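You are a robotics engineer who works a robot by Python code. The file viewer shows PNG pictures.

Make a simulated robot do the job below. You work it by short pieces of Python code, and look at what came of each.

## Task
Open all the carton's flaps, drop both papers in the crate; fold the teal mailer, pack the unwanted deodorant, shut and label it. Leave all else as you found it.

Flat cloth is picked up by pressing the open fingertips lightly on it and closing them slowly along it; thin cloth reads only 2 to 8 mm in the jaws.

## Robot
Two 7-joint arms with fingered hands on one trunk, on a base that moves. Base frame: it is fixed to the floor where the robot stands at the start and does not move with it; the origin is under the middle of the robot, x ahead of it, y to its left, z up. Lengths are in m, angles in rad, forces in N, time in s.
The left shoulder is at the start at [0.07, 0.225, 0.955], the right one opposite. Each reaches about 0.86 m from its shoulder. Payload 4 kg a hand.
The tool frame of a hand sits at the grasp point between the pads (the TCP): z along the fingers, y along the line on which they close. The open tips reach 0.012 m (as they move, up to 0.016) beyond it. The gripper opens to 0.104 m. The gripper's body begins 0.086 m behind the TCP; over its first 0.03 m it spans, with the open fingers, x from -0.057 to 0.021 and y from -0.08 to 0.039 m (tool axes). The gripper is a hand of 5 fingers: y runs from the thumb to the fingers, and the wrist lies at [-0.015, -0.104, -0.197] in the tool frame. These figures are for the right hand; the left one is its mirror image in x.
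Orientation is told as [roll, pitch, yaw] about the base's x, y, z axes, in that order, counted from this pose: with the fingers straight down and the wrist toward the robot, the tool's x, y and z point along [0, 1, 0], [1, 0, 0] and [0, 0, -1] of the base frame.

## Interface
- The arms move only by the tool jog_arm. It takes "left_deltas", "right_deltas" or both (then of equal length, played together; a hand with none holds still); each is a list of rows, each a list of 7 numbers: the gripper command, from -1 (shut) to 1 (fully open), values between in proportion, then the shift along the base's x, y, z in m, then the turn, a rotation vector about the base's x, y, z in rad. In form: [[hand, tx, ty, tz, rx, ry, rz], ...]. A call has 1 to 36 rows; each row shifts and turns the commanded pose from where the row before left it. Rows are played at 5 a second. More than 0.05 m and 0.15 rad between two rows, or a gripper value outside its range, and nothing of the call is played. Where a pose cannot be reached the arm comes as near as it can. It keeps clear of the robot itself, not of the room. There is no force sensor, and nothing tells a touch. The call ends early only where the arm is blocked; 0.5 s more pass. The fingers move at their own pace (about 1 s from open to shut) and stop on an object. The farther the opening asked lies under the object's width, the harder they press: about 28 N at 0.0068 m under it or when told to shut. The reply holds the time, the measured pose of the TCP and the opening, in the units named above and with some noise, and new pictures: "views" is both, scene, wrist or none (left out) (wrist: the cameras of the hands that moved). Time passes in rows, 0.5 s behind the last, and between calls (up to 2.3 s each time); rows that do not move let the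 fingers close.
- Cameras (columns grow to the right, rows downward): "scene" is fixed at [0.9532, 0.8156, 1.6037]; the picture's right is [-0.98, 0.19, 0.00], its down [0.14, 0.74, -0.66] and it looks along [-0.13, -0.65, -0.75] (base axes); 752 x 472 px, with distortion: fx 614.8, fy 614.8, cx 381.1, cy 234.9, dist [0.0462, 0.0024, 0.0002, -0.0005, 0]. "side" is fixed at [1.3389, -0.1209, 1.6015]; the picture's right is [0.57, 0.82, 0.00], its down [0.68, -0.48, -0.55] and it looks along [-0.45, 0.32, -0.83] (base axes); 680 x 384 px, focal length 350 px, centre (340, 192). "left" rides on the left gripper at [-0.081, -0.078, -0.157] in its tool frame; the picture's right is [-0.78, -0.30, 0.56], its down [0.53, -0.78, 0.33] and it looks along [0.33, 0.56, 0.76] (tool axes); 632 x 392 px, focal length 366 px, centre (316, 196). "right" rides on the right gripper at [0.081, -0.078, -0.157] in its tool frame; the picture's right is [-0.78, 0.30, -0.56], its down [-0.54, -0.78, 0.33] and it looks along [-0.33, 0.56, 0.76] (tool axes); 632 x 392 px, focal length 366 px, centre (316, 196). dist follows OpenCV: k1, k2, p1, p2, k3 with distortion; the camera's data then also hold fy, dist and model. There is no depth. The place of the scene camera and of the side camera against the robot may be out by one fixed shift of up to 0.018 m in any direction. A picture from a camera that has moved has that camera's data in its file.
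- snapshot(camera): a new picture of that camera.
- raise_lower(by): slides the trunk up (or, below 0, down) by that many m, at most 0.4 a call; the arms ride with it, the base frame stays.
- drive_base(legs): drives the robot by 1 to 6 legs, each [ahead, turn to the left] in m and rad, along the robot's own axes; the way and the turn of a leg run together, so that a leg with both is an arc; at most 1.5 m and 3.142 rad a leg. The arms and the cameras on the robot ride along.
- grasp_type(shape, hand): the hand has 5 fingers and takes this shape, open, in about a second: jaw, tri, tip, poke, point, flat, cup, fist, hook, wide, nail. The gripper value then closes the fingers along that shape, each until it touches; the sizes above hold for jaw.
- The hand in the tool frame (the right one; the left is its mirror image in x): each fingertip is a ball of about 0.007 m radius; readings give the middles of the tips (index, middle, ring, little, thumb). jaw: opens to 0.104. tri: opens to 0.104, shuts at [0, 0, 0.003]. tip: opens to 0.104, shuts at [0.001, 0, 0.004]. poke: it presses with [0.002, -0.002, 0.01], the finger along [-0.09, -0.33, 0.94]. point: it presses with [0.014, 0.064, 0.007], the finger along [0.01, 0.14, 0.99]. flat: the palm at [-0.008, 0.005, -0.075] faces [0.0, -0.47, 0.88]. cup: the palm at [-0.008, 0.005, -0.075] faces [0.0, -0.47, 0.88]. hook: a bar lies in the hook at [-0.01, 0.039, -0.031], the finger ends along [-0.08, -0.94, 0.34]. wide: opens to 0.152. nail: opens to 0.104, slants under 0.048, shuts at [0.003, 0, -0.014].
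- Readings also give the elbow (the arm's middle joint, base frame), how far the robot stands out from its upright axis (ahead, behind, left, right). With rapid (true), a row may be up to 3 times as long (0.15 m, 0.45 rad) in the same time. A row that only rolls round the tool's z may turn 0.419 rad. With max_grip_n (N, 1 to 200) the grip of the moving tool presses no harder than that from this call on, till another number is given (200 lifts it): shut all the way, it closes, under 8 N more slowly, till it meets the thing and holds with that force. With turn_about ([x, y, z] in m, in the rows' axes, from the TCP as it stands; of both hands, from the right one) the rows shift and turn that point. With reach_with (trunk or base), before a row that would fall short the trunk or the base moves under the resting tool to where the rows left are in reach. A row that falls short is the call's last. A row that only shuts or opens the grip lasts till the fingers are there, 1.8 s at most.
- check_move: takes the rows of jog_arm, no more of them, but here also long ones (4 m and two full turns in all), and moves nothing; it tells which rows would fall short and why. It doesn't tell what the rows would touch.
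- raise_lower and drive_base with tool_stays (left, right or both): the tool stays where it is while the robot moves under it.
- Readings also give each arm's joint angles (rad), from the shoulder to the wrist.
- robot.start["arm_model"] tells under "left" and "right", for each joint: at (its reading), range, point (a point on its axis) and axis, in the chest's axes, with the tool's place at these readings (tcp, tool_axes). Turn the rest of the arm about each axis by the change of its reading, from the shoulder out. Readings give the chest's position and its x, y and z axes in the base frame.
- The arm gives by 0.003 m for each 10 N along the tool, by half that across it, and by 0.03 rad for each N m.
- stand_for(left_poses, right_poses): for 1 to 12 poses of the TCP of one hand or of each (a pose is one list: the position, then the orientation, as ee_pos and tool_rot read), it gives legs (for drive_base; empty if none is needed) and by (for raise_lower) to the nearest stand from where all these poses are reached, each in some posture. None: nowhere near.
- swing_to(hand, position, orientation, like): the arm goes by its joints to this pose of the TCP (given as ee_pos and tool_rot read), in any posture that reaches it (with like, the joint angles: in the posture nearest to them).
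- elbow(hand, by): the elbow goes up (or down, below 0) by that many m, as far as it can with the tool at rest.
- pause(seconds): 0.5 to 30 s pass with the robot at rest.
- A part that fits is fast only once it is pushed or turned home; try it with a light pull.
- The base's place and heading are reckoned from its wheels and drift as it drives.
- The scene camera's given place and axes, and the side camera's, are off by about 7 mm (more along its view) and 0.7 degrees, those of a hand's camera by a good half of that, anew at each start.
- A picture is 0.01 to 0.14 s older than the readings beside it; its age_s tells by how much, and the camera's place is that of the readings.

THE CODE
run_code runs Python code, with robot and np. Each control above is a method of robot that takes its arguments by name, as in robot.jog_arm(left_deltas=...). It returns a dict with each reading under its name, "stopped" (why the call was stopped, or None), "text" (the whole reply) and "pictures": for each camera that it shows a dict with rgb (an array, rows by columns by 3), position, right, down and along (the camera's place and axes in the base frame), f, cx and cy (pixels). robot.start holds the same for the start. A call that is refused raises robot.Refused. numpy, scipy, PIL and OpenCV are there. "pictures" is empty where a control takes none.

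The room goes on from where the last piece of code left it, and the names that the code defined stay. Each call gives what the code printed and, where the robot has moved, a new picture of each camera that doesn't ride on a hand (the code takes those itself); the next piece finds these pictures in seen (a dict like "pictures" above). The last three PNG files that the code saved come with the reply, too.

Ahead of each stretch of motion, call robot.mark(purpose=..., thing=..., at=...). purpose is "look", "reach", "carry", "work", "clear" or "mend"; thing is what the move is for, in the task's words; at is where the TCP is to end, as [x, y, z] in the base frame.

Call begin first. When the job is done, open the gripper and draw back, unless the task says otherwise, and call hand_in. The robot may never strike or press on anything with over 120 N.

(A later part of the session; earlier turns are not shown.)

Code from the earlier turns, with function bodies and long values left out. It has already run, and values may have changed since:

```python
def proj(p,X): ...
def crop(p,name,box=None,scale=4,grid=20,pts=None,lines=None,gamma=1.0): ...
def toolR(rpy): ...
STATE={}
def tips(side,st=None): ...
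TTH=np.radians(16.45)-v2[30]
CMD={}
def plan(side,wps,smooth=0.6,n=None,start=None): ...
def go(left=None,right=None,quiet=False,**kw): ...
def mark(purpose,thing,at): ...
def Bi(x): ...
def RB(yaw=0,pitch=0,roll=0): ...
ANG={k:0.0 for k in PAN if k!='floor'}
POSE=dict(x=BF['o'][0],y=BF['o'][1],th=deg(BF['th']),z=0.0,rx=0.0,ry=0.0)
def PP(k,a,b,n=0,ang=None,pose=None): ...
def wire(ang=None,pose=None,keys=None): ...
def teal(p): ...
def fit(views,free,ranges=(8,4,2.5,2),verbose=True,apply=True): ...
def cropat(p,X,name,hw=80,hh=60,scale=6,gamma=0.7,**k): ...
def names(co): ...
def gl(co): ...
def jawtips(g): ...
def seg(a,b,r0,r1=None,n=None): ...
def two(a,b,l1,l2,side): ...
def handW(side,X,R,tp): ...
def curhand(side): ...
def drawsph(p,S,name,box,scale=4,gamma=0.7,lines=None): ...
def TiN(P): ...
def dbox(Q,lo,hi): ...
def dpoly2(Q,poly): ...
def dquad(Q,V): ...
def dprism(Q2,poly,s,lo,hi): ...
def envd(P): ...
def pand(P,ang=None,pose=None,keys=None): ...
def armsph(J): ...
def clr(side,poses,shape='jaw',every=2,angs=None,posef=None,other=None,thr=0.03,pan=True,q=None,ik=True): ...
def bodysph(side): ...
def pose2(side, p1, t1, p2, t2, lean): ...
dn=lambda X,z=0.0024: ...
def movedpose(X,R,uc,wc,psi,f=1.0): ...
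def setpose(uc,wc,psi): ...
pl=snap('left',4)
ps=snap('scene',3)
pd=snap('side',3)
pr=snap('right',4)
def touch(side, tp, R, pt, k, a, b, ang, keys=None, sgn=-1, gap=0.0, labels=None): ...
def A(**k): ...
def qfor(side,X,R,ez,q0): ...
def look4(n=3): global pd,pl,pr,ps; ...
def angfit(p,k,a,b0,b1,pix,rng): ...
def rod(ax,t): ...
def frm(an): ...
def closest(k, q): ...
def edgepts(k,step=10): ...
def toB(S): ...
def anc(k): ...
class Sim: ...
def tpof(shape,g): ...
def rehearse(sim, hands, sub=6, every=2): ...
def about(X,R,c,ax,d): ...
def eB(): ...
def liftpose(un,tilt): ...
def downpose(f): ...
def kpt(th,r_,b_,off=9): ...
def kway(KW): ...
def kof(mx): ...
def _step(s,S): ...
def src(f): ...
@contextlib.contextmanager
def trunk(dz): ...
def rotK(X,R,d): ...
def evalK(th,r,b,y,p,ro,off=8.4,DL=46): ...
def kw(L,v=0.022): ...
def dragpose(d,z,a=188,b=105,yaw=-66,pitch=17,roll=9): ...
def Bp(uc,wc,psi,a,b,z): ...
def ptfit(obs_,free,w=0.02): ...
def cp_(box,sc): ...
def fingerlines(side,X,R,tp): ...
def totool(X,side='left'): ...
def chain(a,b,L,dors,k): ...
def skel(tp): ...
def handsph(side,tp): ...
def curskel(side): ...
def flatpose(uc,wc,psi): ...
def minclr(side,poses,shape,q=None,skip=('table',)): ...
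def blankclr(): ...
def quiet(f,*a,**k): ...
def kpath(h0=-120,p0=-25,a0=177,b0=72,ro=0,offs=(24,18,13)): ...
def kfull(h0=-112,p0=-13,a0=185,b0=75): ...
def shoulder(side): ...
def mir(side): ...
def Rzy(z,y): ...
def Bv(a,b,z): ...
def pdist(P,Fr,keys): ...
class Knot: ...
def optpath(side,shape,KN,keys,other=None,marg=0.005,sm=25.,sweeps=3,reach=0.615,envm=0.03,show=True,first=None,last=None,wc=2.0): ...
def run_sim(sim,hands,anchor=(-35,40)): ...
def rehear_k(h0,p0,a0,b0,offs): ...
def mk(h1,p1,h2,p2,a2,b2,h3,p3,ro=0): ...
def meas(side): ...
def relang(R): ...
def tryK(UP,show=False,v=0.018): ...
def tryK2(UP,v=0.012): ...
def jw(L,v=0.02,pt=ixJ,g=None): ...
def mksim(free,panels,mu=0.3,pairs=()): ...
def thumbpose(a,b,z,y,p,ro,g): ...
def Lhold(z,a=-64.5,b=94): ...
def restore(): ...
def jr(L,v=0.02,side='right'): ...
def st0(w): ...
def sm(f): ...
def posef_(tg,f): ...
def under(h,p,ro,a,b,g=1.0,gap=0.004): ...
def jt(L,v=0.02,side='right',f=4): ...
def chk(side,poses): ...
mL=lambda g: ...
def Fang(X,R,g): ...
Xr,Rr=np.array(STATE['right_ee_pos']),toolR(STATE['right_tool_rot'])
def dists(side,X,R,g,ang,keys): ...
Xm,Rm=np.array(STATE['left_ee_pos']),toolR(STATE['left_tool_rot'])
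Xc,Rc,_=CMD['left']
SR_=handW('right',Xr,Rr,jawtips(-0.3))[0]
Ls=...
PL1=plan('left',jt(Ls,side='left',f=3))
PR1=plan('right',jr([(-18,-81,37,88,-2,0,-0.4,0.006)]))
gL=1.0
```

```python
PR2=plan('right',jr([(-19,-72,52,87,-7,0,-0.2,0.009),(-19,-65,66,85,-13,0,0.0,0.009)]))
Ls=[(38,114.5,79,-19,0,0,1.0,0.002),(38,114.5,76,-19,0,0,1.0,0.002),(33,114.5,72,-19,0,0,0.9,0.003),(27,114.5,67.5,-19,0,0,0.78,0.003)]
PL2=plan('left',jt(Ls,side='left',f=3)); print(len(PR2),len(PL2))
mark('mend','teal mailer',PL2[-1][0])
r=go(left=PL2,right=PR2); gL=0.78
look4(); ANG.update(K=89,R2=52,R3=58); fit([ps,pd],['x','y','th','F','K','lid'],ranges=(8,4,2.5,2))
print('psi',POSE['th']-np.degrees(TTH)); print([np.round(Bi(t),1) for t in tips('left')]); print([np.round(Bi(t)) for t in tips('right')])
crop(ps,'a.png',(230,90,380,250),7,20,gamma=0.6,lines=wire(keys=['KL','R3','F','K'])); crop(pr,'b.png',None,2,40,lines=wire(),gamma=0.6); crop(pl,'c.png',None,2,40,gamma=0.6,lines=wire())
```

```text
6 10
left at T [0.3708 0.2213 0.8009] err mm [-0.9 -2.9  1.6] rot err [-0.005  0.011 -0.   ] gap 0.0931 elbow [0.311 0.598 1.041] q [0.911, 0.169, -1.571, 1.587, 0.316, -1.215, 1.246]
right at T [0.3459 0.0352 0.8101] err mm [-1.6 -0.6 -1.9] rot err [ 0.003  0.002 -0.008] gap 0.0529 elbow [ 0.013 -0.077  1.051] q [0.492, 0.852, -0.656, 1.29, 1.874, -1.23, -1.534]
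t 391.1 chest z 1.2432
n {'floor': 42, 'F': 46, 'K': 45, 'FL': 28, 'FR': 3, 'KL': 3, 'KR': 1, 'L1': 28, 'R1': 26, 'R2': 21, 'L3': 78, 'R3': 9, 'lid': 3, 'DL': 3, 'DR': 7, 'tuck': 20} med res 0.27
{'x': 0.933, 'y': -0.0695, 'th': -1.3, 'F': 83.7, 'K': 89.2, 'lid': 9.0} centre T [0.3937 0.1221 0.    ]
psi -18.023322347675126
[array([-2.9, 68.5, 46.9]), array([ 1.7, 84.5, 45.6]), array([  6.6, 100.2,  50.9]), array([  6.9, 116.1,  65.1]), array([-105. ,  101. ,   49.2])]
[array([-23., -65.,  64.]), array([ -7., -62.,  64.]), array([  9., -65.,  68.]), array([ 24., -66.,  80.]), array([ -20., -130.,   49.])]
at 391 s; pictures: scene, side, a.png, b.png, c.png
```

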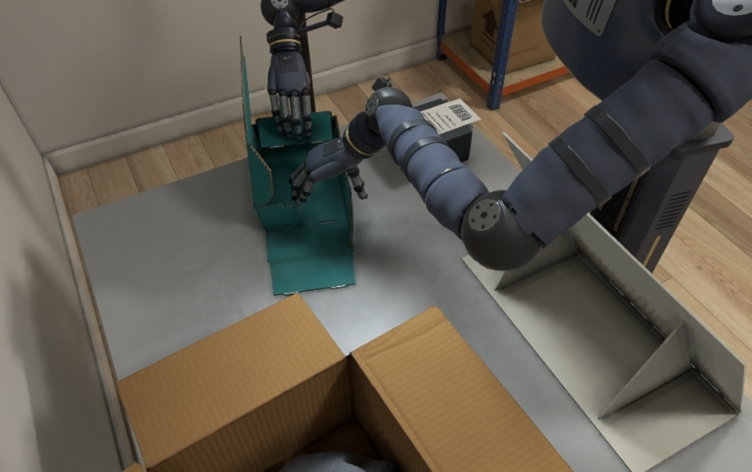

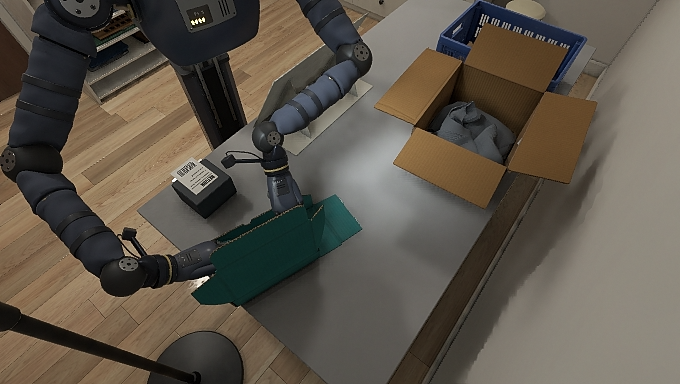

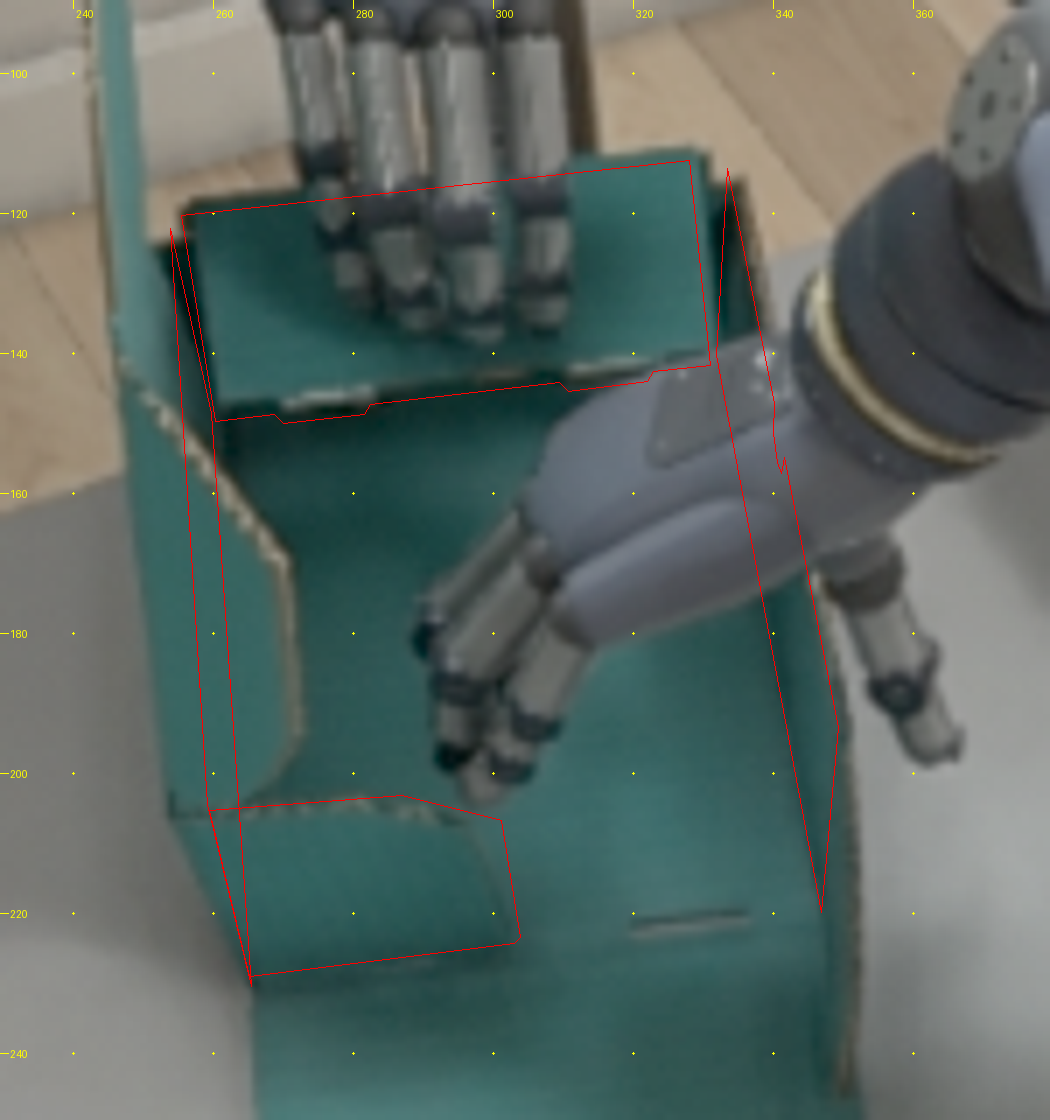

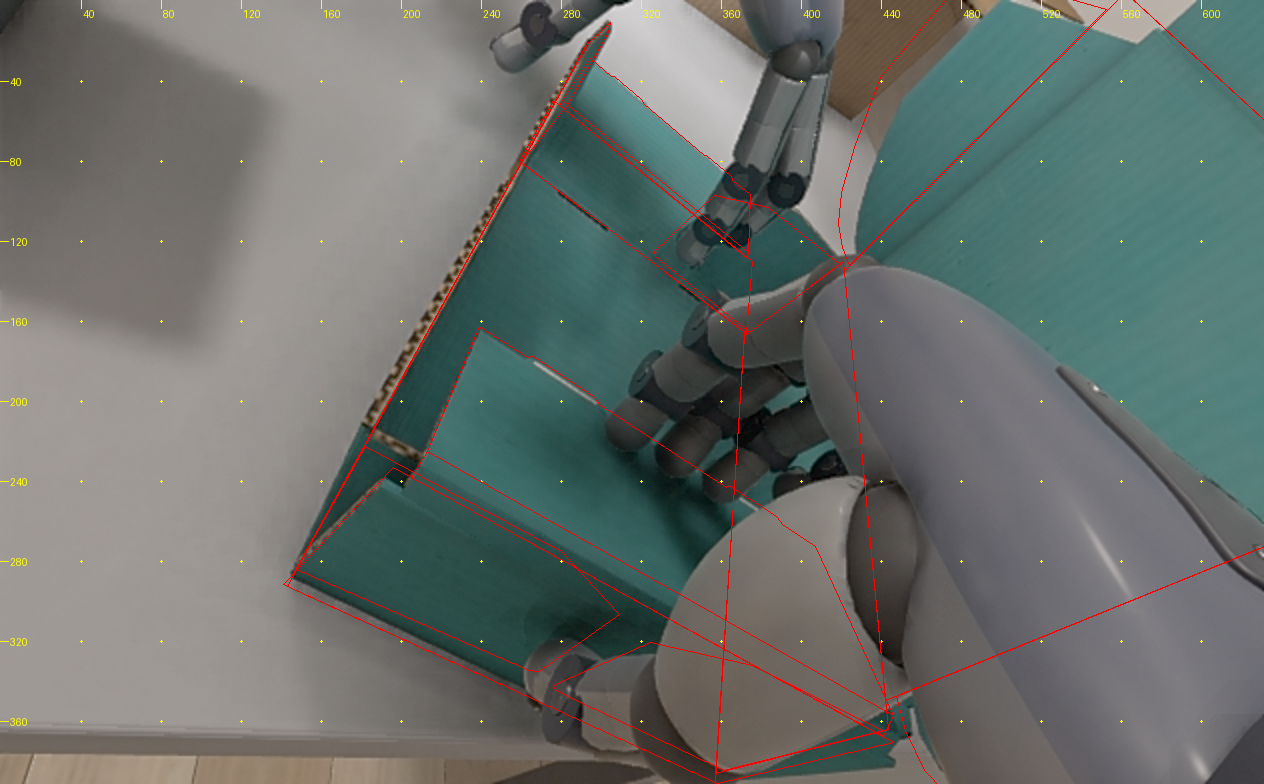

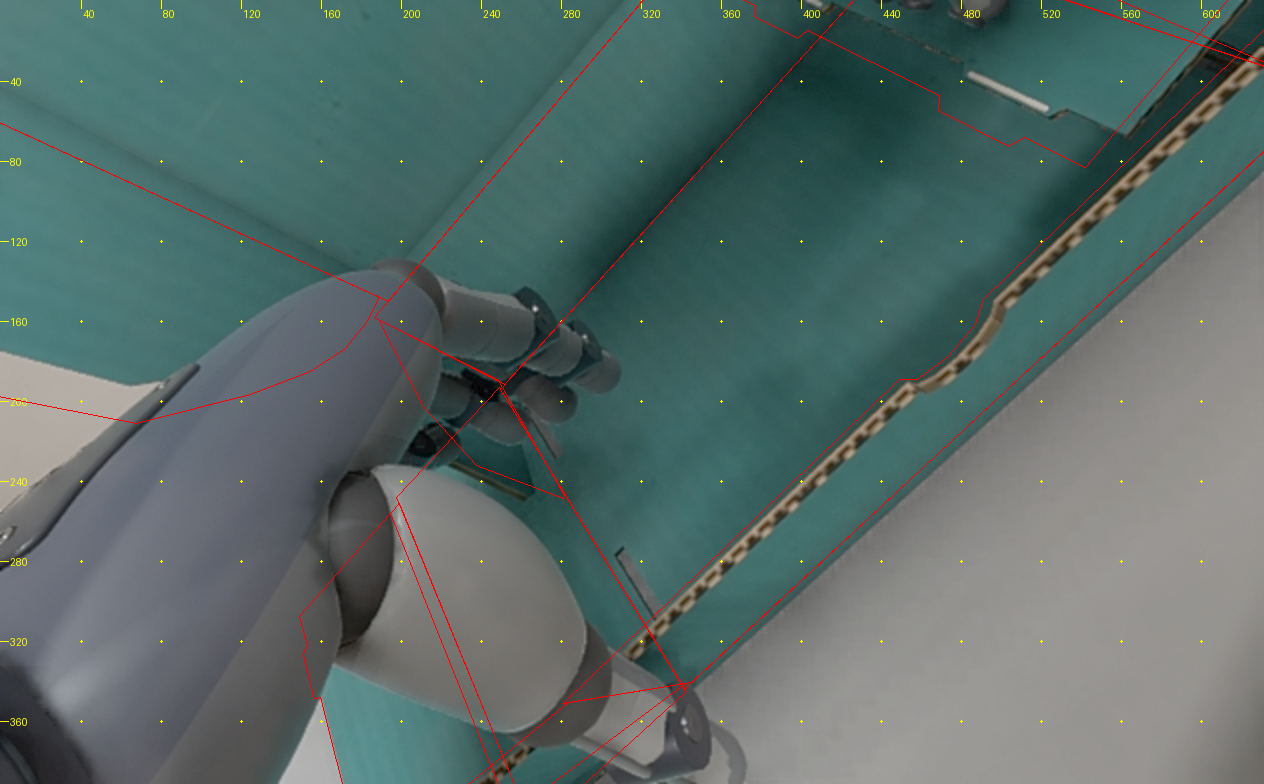

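```python
look4(5); ANG.update(K=80,lid=14,F=83,R1=88,R2=52,R3=55,KL=88)
fit([ps,pd],['x','y','th','F','K','lid'],ranges=(6,4,2.5,2))
fit([ps,pd],['x','y','th','z','rx','ry','F','K','lid'],ranges=(2.5,2),apply=False)
print('psi',POSE['th']-np.degrees(TTH)); print([np.round(Bi(t),1) for t in tips('left')],relang(toolR(STATE['left_tool_rot']))); print([np.round(Bi(t)) for t in tips('right')],relang(toolR(STATE['right_tool_rot'])))
crop(ps,'a.png',(230,90,380,250),7,20,gamma=0.6,lines=wire(keys=['KL','R3','F','K','floor'])); crop(pr,'b.png',None,2,40,lines=wire(),gamma=0.6); crop(pl,'c.png',None,2,40,gamma=0.6,lines=wire())
```

```text
n {'floor': 41, 'F': 50, 'K': 70, 'FL': 28, 'FR': 1, 'KL': 10, 'L1': 28, 'R1': 24, 'R2': 22, 'L3': 79, 'R3': 10, 'lid': 67, 'DL': 20, 'DR': 65, 'tuck': 35, 'KR': 7} med res 0.46
{'x': 0.9321, 'y': -0.0688, 'th': -1.7, 'F': 84.0, 'K': 80.4, 'lid': 15.6} centre T [0.393 0.123 0.   ]
n {'floor': 41, 'F': 50, 'K': 74, 'FL': 28, 'FR': 1, 'KL': 10, 'L1': 28, 'R1': 27, 'R2': 26, 'L3': 79, 'R3': 12, 'lid': 67, 'DL': 19, 'DR': 64, 'tuck': 33, 'KR': 10} med res 0.41
{'x': 0.9321, 'y': -0.0688, 'th': -1.7, 'z': 0.001, 'rx': -0.7, 'ry': 0.6, 'F': 83.8, 'K': 80.8, 'lid': 15.8} centre T [0.393  0.1231 0.    ]
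psi -18.43152925471574
[array([-2.5, 67.7, 46.9]), array([ 2. , 83.8, 45.6]), array([ 6.8, 99.6, 50.9]), array([  7. , 115.4,  65.1]), array([-104.8,   99.5,   49.2])] [-14.1   0.5  -0.5]
[array([-22., -66.,  64.]), array([ -5., -63.,  64.]), array([ 10., -66.,  68.]), array([ 25., -66.,  80.]), array([ -18., -131.,   49.])] [ 89.4 -13.2   0.1]
at 391 s; pictures: a.png, b.png, c.png
```

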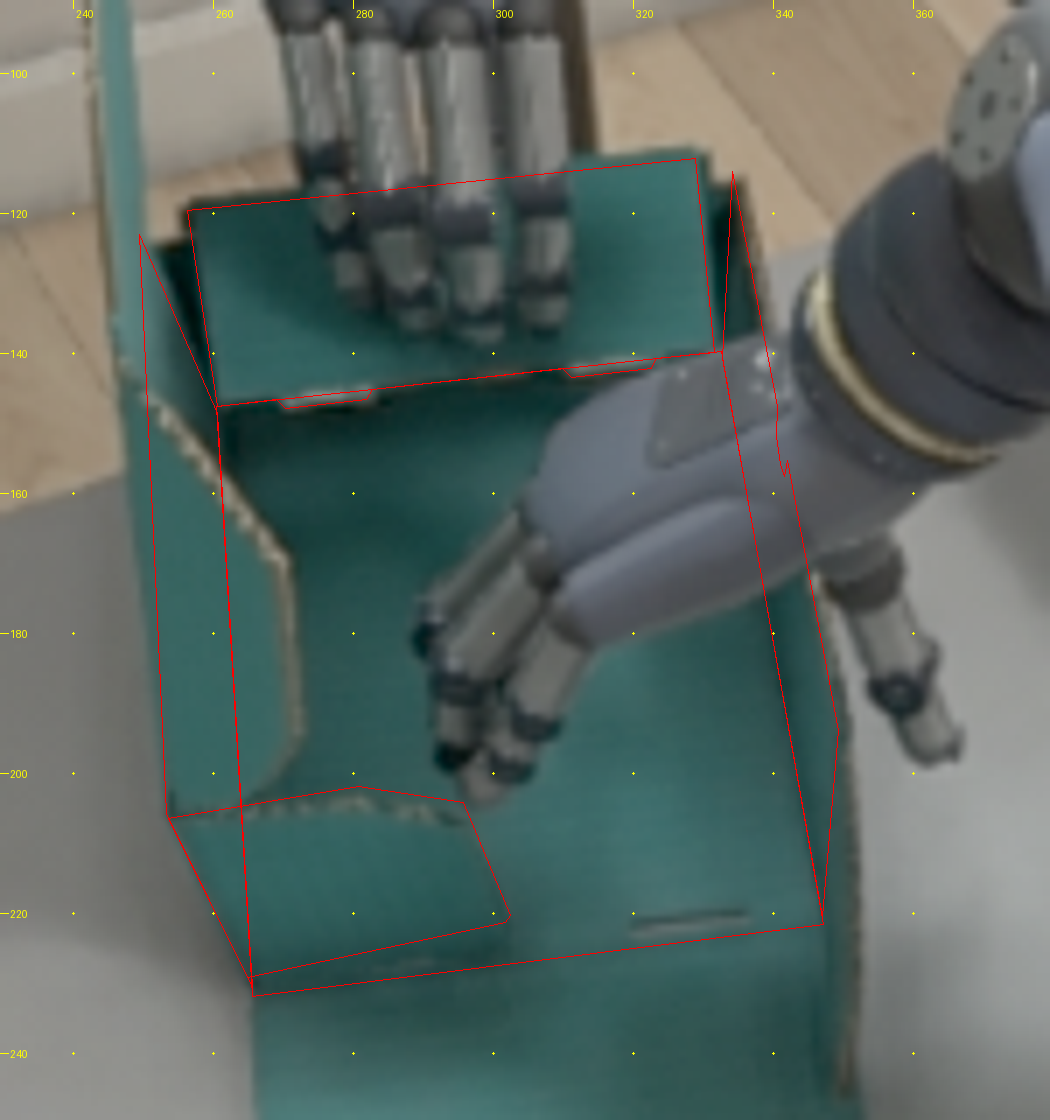

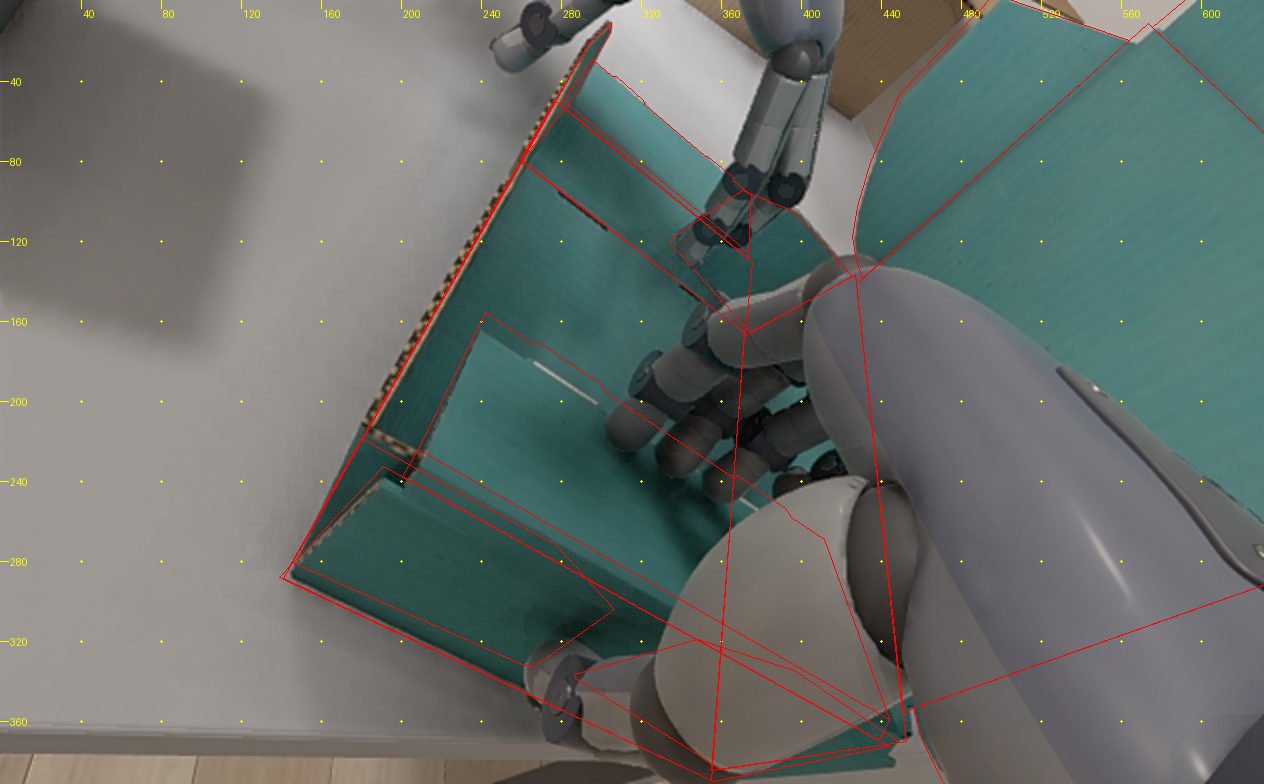

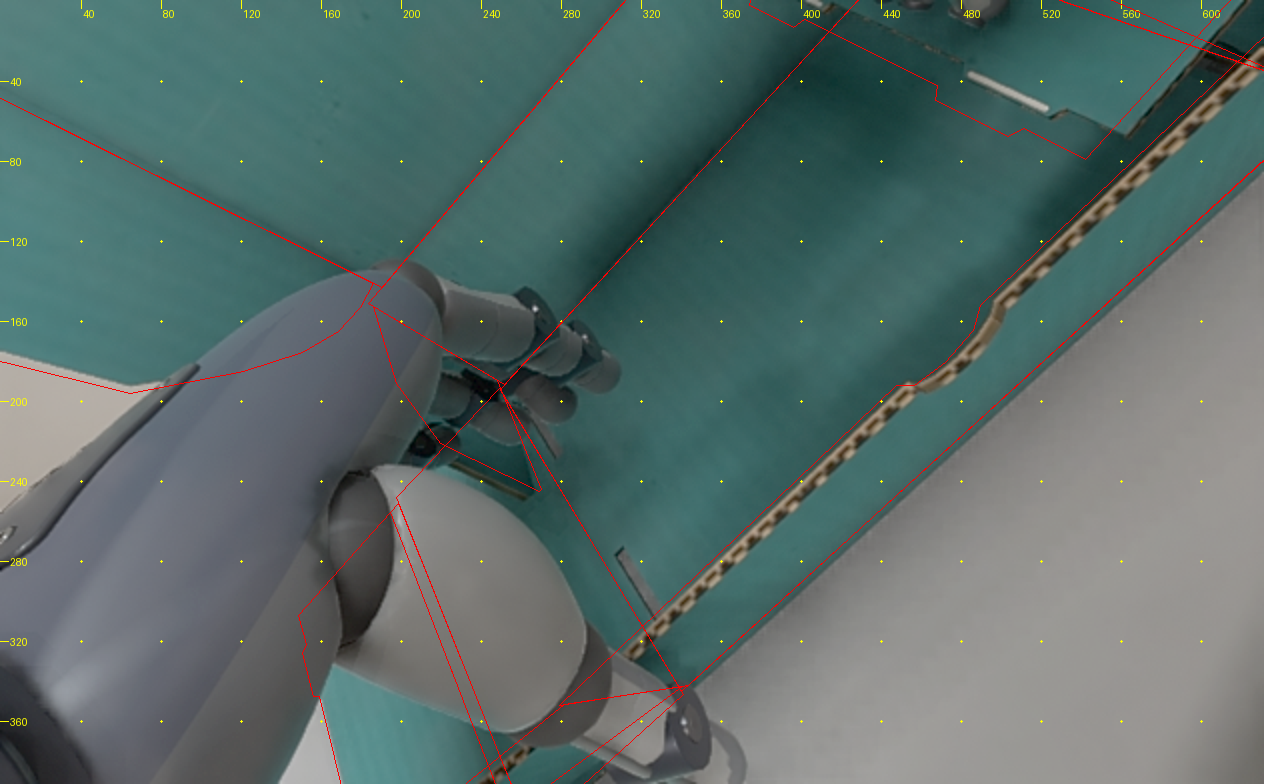

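```python
Ls=[(6,113,78,-15,0,0,0.85,0.008),(18,114,90,-17,-3,0,1.0,0.012),(35,116,88,-19,-4,0,1.0,0.009)]
PL1=plan('left',jt(Ls,side='left',f=3))
mark('mend','teal mailer',PL1[-1][0])
r=go(left=PL1); gL=1.0
look4(5); fit([ps,pd],['x','y','th','F','K','lid'],ranges=(4,2.5,2))
print('psi',POSE['th']-np.degrees(TTH)); print([np.round(Bi(t),1) for t in tips('left')],relang(toolR(STATE['left_tool_rot']))); print([np.round(Bi(t)) for t in tips('right')],relang(toolR(STATE['right_tool_rot'])))
crop(ps,'a.png',(245,180,320,235),14,20,gamma=0.55,lines=wire(keys=['KL','K','floor'])); crop(pl,'c.png',(180,160,330,280),7,20,gamma=0.6,lines=wire())
for kl in (80,84,88,92): print(kl,[np.round(proj(ps,PP('KL',a,b,0,A(KL=kl),POSE)[None])[0],1).tolist() for a,b in [(137,160),(124,183),(78,181)]],np.round(Bi(PP('KL',137,160,0,A(KL=kl),POSE)),1))
```

```text
left at T [0.3907 0.2208 0.8178] err mm [-1.6 -1.3  2.7] rot err [-0.003  0.007  0.004] gap 0.0969 elbow [0.317 0.611 1.049] q [0.939, 0.211, -1.564, 1.607, 0.3, -1.129, 1.183]
t 393.2 chest z 1.2432
n {'floor': 41, 'F': 54, 'K': 67, 'FL': 27, 'FR': 2, 'KL': 10, 'L1': 30, 'R1': 27, 'R2': 26, 'L3': 75, 'R3': 11, 'lid': 37, 'DL': 20, 'DR': 54, 'tuck': 33, 'KR': 10} med res 0.39
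{'x': 0.935, 'y': -0.0695, 'th': -3.0, 'F': 83.6, 'K': 80.6, 'lid': 15.3} centre T [0.3955 0.1215 0.    ]
psi -19.676163962816076
[array([16.5, 68. , 69.2]), array([22. , 85. , 67.6]), array([26.9, 99.3, 71.3]), array([ 27.8, 116.2,  90.4]), array([-95.4, 110.7,  63.1])] [-17.5  -3.7  -0.3]
[array([-24., -65.,  64.]), array([ -7., -64.,  64.]), array([  9., -65.,  69.]), array([ 24., -65.,  80.]), array([ -18., -130.,   49.])] [ 90.8 -13.2   0.1]
80 [[277.4, 204.4], [292.4, 208.2], [298.4, 225.4]] [ 38.6 121.2  70.9]
84 [[277.6, 203.0], [292.6, 206.2], [298.6, 223.3]] [ 38.2 117.9  71. ]
88 [[277.6, 201.6], [292.7, 204.1], [298.6, 221.4]] [ 38.  114.6  71. ]
92 [[277.5, 200.3], [292.5, 202.1], [298.5, 219.4]] [ 38.  111.4  71. ]
at 396 s; pictures: scene, side, a.png, c.png
```

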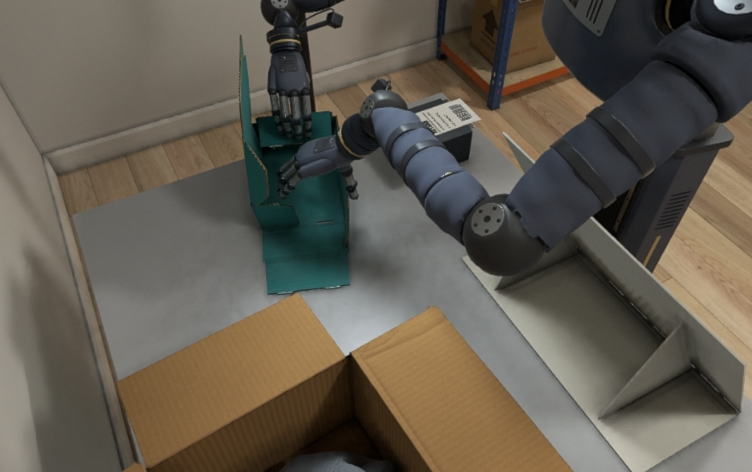

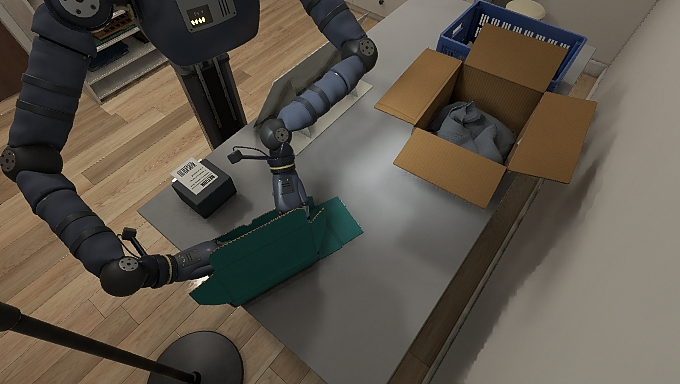

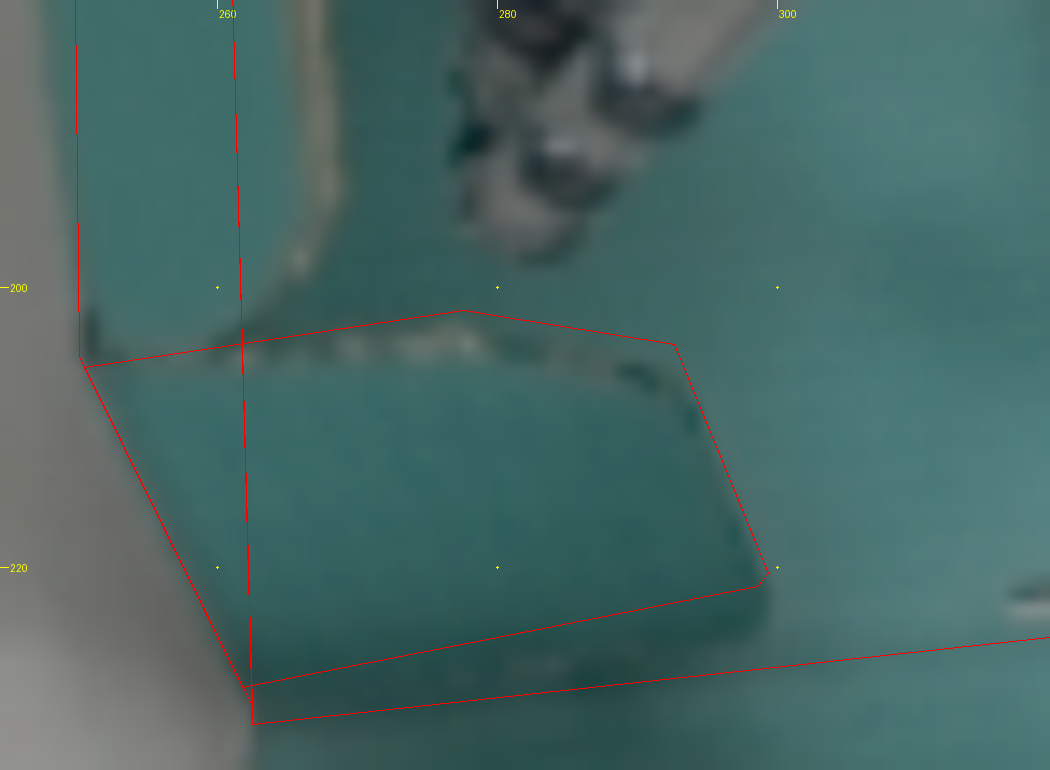

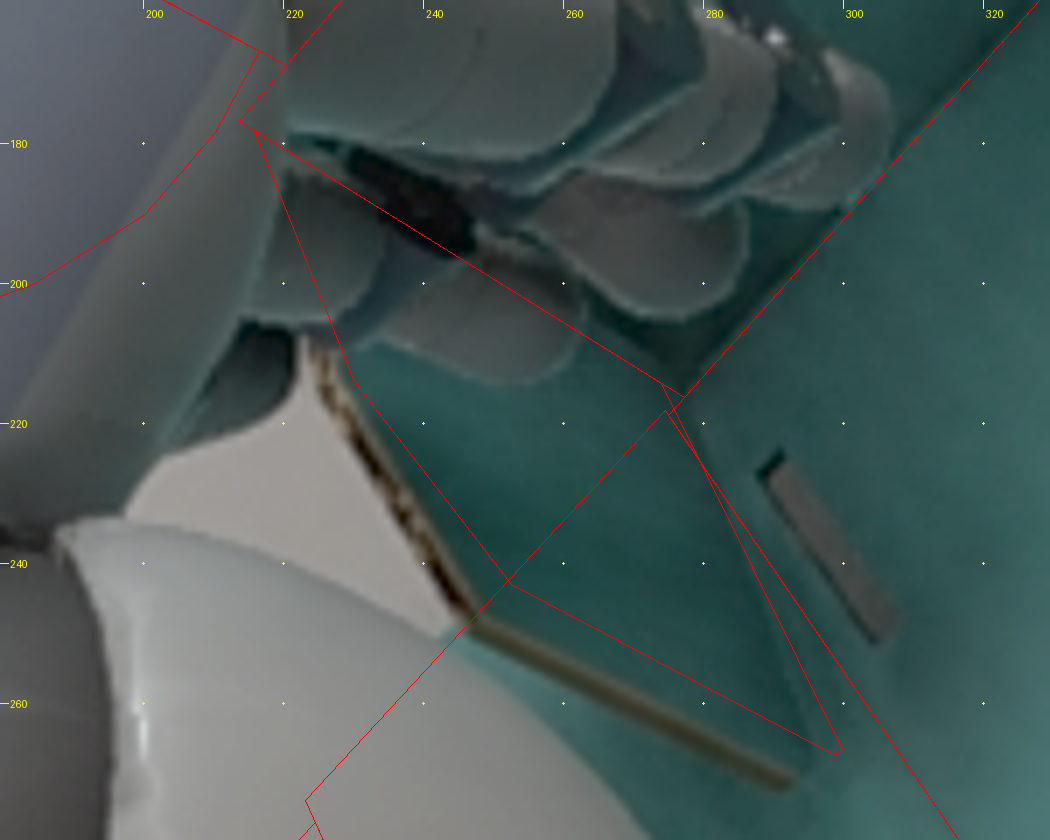

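```python
ANG['KL']=81.5
Xc,Rc,_=CMD['left']; off=Bi(tips('left')[3])-Bi(Xc+Rc@(jawtips(1)[3]*mir('left'))); print('offset',off)
des=[(34,118,92,-18,6,0,1.0,0.008),(39.5,120,86,-18,12,0,1.0,0.006),(39.5,120,78,-18,12,0,1.0,0.004),(34,118,74,-18,12,0,1.0,0.003),(28.5,115.5,70.5,-18,11,0,1.0,0.003)]
for d,K_,kl in zip(des,(80.6,80.6,80.6,85.5,90.5),(81.5,81.5,81.5,84,87)):
    X,R,_=st0(jt([d],side='left',f=3)[0]); print(np.round(Bi(X+R@(jawtips(1)[4]*mir('left')))),dists('left',X,R,1.0,A(K=K_,KL=kl),['F','FL','KL','DL','lid']))
```

```text
offset [-1.8092 -1.1198  2.3727]
[-92. 114.  83.] {'F': (np.float64(9.6), 'thumb'), 'FL': (np.float64(11.4), 'thumb'), 'KL': (np.float64(9.5), 'ring'), 'DL': (np.float64(22.2), 'littleM'), 'lid': (np.float64(35.2), 'ringP')}
[-87. 116.  90.] {'F': (np.float64(13.9), 'thumb'), 'FL': (np.float64(15.8), 'thumb'), 'KL': (np.float64(5.9), 'ring'), 'DL': (np.float64(15.9), 'littleP'), 'lid': (np.float64(28.1), 'ringP')}
[-87. 116.  82.] {'F': (np.float64(6.2), 'thumb'), 'FL': (np.float64(8.1), 'thumb'), 'KL': (np.float64(-0.1), 'little'), 'DL': (np.float64(16.6), 'littleP'), 'lid': (np.float64(28.9), 'ringP')}
[-92. 114.  78.] {'F': (np.float64(5.4), 'thumb'), 'FL': (np.float64(7.0), 'thumb'), 'KL': (np.float64(-0.8), 'little'), 'DL': (np.float64(14.6), 'littleP'), 'lid': (np.float64(26.1), 'ringP')}
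[-98. 111.  72.] {'F': (np.float64(7.6), 'thumb'), 'FL': (np.float64(8.5), 'thumb'), 'KL': (np.float64(-0.6), 'little'), 'DL': (np.float64(13.2), 'littleP'), 'lid': (np.float64(23.8), 'ringP')}
at 396 s; pictures: none, as the robot has not moved
```

```python
des=[(34,118,92,-18,6,0,1.0,0.008),(40,120,86,-18,11,0,1.0,0.006),(40,120,78,-18,11,0,1.0,0.004),(35,118.5,74,-18,11,0,1.0,0.003),(29.5,116.5,70.5,-18,10,0,1.0,0.003),(28.5,116,65.5,-18,10,0,1.0,0.003)]
cmd=[(d[0]-off[0],d[1]-off[1],d[2]-2.0)+d[3:] for d in des]
PL2=plan('left',jt(cmd,side='left',f=3))
mark('mend','teal mailer',PL2[-1][0])
r=go(left=PL2)
look4(5); ANG.update(K=91,KL=86); fit([ps,pd],['x','y','th','F','K','lid'],ranges=(6,4,2.5,2))
print('psi',POSE['th']-np.degrees(TTH)); print([np.round(Bi(t),1) for t in tips('left')],relang(toolR(STATE['left_tool_rot']))); print([np.round(Bi(t)) for t in tips('right')],relang(toolR(STATE['right_tool_rot'])))
crop(ps,'a.png',(230,90,380,250),7,20,gamma=0.6,lines=wire(keys=['KL','R3','F','K','floor'])); crop(pr,'b.png',None,2,40,lines=wire(),gamma=0.6); crop(pl,'c.png',None,2,40,gamma=0.6,lines=wire())
```

```text
left at T [0.3888 0.2223 0.8089] err mm [-0.8 -1.9  4.2] rot err [ 0.001 -0.004  0.002] gap 0.097 elbow [0.325 0.58  1.065] q [1.005, 0.131, -1.545, 1.447, 0.618, -1.185, 1.011]
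t 399.2 chest z 1.2436
n {'floor': 43, 'F': 9, 'K': 92, 'FL': 24, 'KL': 10, 'KR': 3, 'L1': 29, 'R1': 26, 'R2': 7, 'L3': 75, 'R3': 1, 'lid': 44, 'DL': 6, 'DR': 57, 'tuck': 71} med res 0.27
{'x': 0.9349, 'y': -0.0683, 'th': -3.4, 'F': 83.6, 'K': 91.7, 'lid': 13.5} centre T [0.3958 0.1227 0.    ]
psi -20.07167962402881
[array([12.5, 67.7, 46.5]), array([17.7, 84.8, 45. ]), array([23.4, 98.9, 48.6]), array([ 29.1, 114.9,  69.1]), array([-97.6, 109.7,  68.4])] [-17.5   9.8   0.2]
[array([-25., -66.,  64.]), array([ -7., -65.,  64.]), array([  9., -66.,  69.]), array([ 24., -66.,  80.]), array([ -16., -131.,   49.])] [ 91.1 -13.2   0. ]
at 399 s; pictures: scene, side, a.png, b.png, c.png
```

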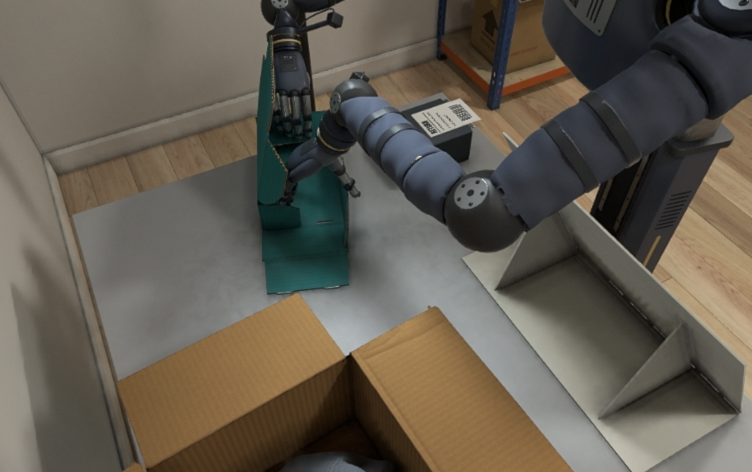

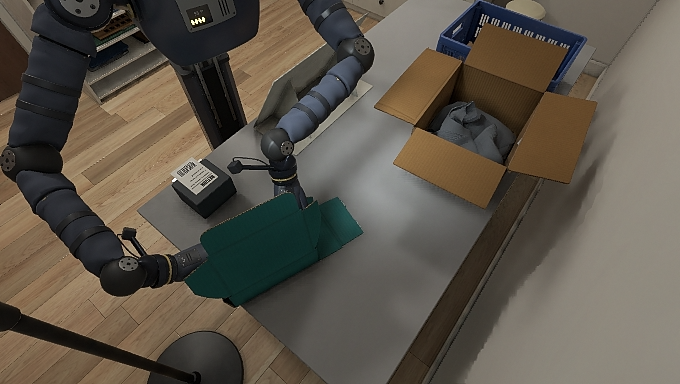

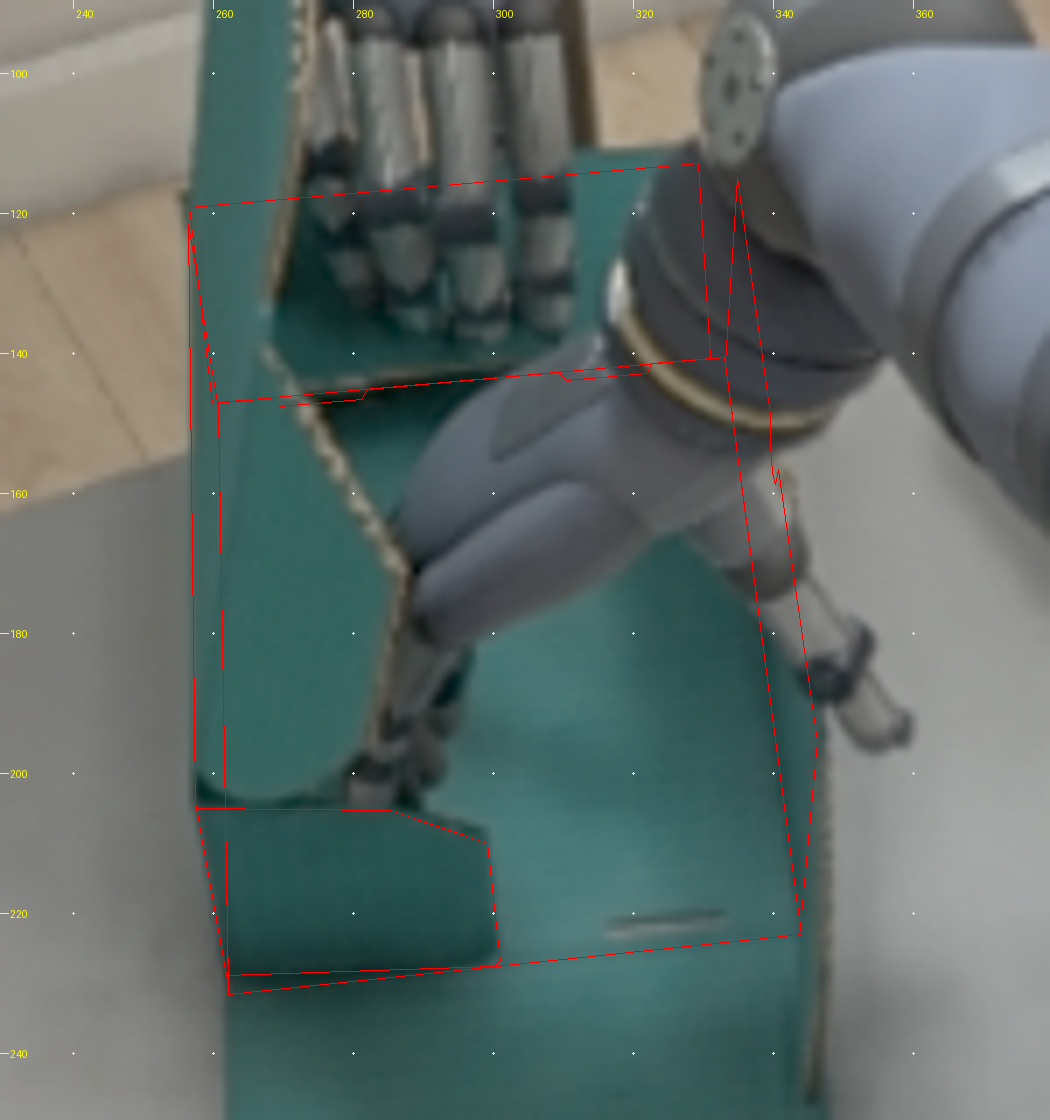

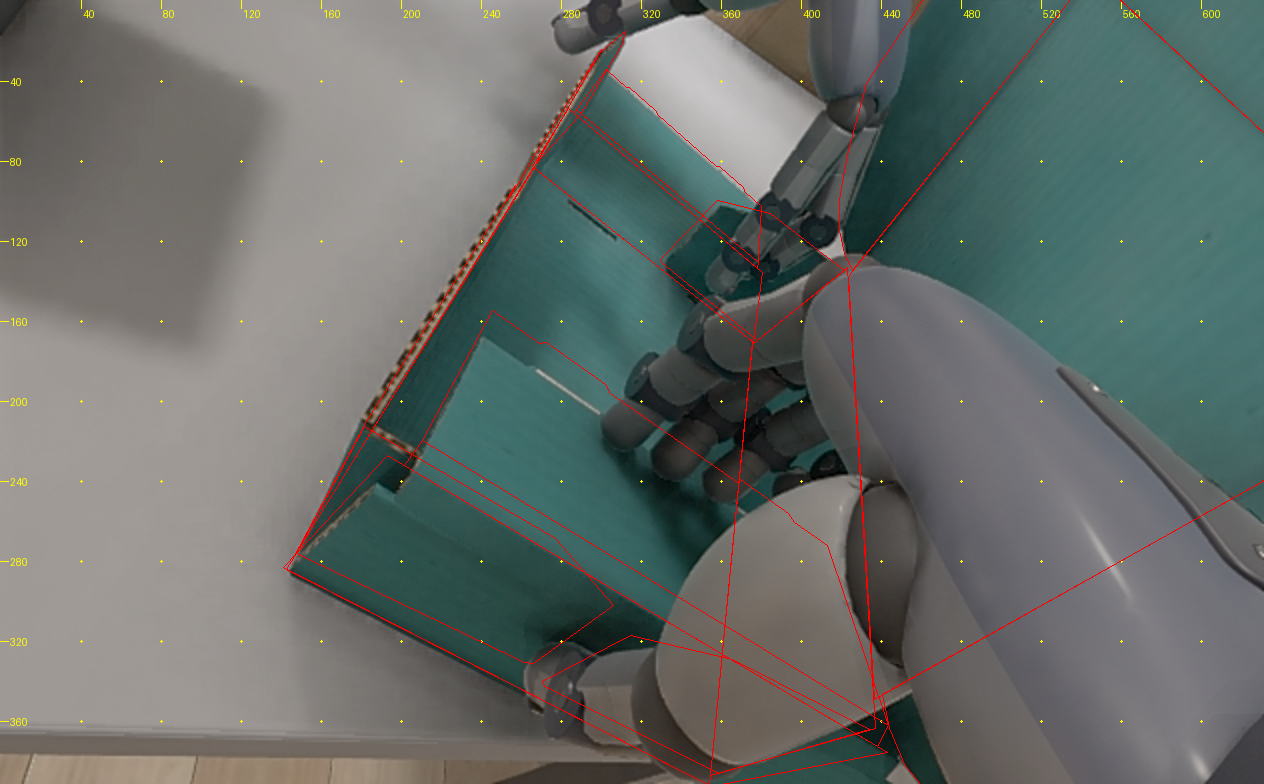

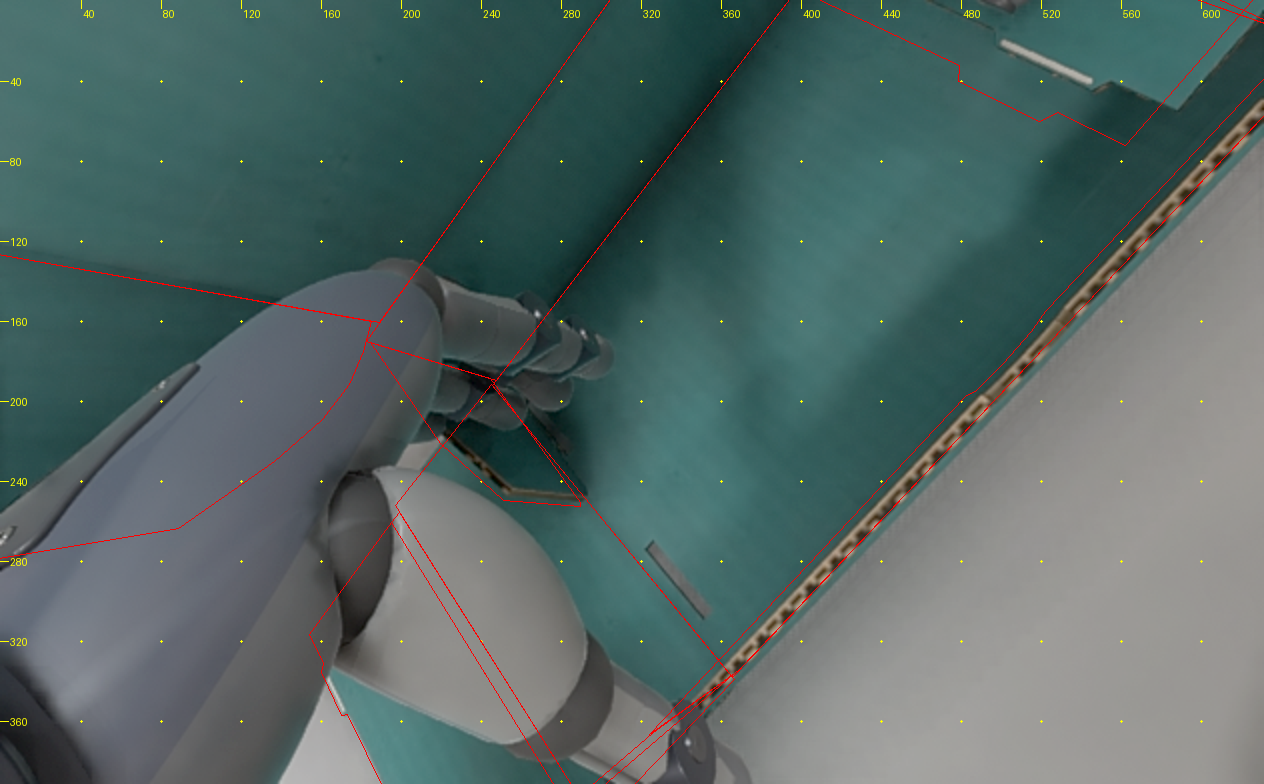

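```python
ANG['KL']=88
Xc,Rc,_=CMD['left']; tl0=np.array(STATE['left_fingertips'])[3]; P_=Xc+Rc@tl0; h0,p0,r0=relang(Rc); print(tl0,jawtips(0.865)[3],h0,p0,r0)
PL3=[]
for g,p,dz in [(0.9,7.5,-0.5),(0.84,5,-1),(0.78,3,-1.5),(0.71,2,-2),(0.65,2,-2.5)]:
    f=min(1,(0.9-g)/0.12); tl=(1-f)*tl0+f*jawtips(g)[3]*mir('left'); R=RB(h0,p,r0); PL3.append((P_+[0,0,dz*1e-3]-R@tl,R,g))
mark('mend','teal mailer',PL3[-1][0])
r=go(left=PL3); gL=0.65
look4(5); ANG.update(F=88); fit([ps,pd],['x','y','th','F','K','lid'],ranges=(4,2.5,2))
print('psi',POSE['th']-np.degrees(TTH)); print([np.round(Bi(t),1) for t in tips('left')],relang(toolR(STATE['left_tool_rot']))); print([np.round(Bi(t)) for t in tips('right')],relang(toolR(STATE['right_tool_rot'])))
crop(ps,'a.png',(230,90,380,250),7,20,gamma=0.6,lines=wire(keys=['KL','R3','F','K','floor'])); crop(pr,'b.png',None,2,40,lines=wire(),gamma=0.6); crop(pl,'c.png',None,2,40,gamma=0.6,lines=wire())
```

```text
[ 0.0437  0.0569 -0.02  ] [-0.0429  0.0538 -0.0185] -17.6 10.0 0.0
left at T [0.3971 0.2175 0.7976] err mm [-1.3 -1.3  1.7] rot err [0.    0.006 0.002] gap 0.0793 elbow [0.318 0.593 1.052] q [0.958, 0.159, -1.564, 1.475, 0.44, -1.1, 1.093]
t 400.8 chest z 1.2436
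n {'floor': 26, 'F': 10, 'K': 41, 'FR': 3, 'R1': 21, 'R2': 16, 'L3': 13, 'R3': 8, 'lid': 50, 'DL': 14, 'DR': 43, 'tuck': 20} med res 0.59
{'x': 0.9396, 'y': -0.0757, 'th': -2.9, 'F': 85.6, 'K': 97.4, 'lid': 0.8} centre T [0.3982 0.1142 0.    ]
psi -19.621725422319646
[array([ 2.6, 77.8, 40.7]), array([11.7, 93.3, 41.6]), array([ 18.9, 108. ,  45.7]), array([ 24.5, 123.1,  60.4]), array([-68.4, 107.5,  43.8])] [-17.9   2.3  -0.1]
[array([-30., -59.,  64.]), array([-13., -58.,  64.]), array([  4., -59.,  69.]), array([ 19., -59.,  80.]), array([ -22., -124.,   49.])] [ 90.7 -13.2   0.1]
at 401 s; pictures: scene, side, a.png, b.png, c.png
```

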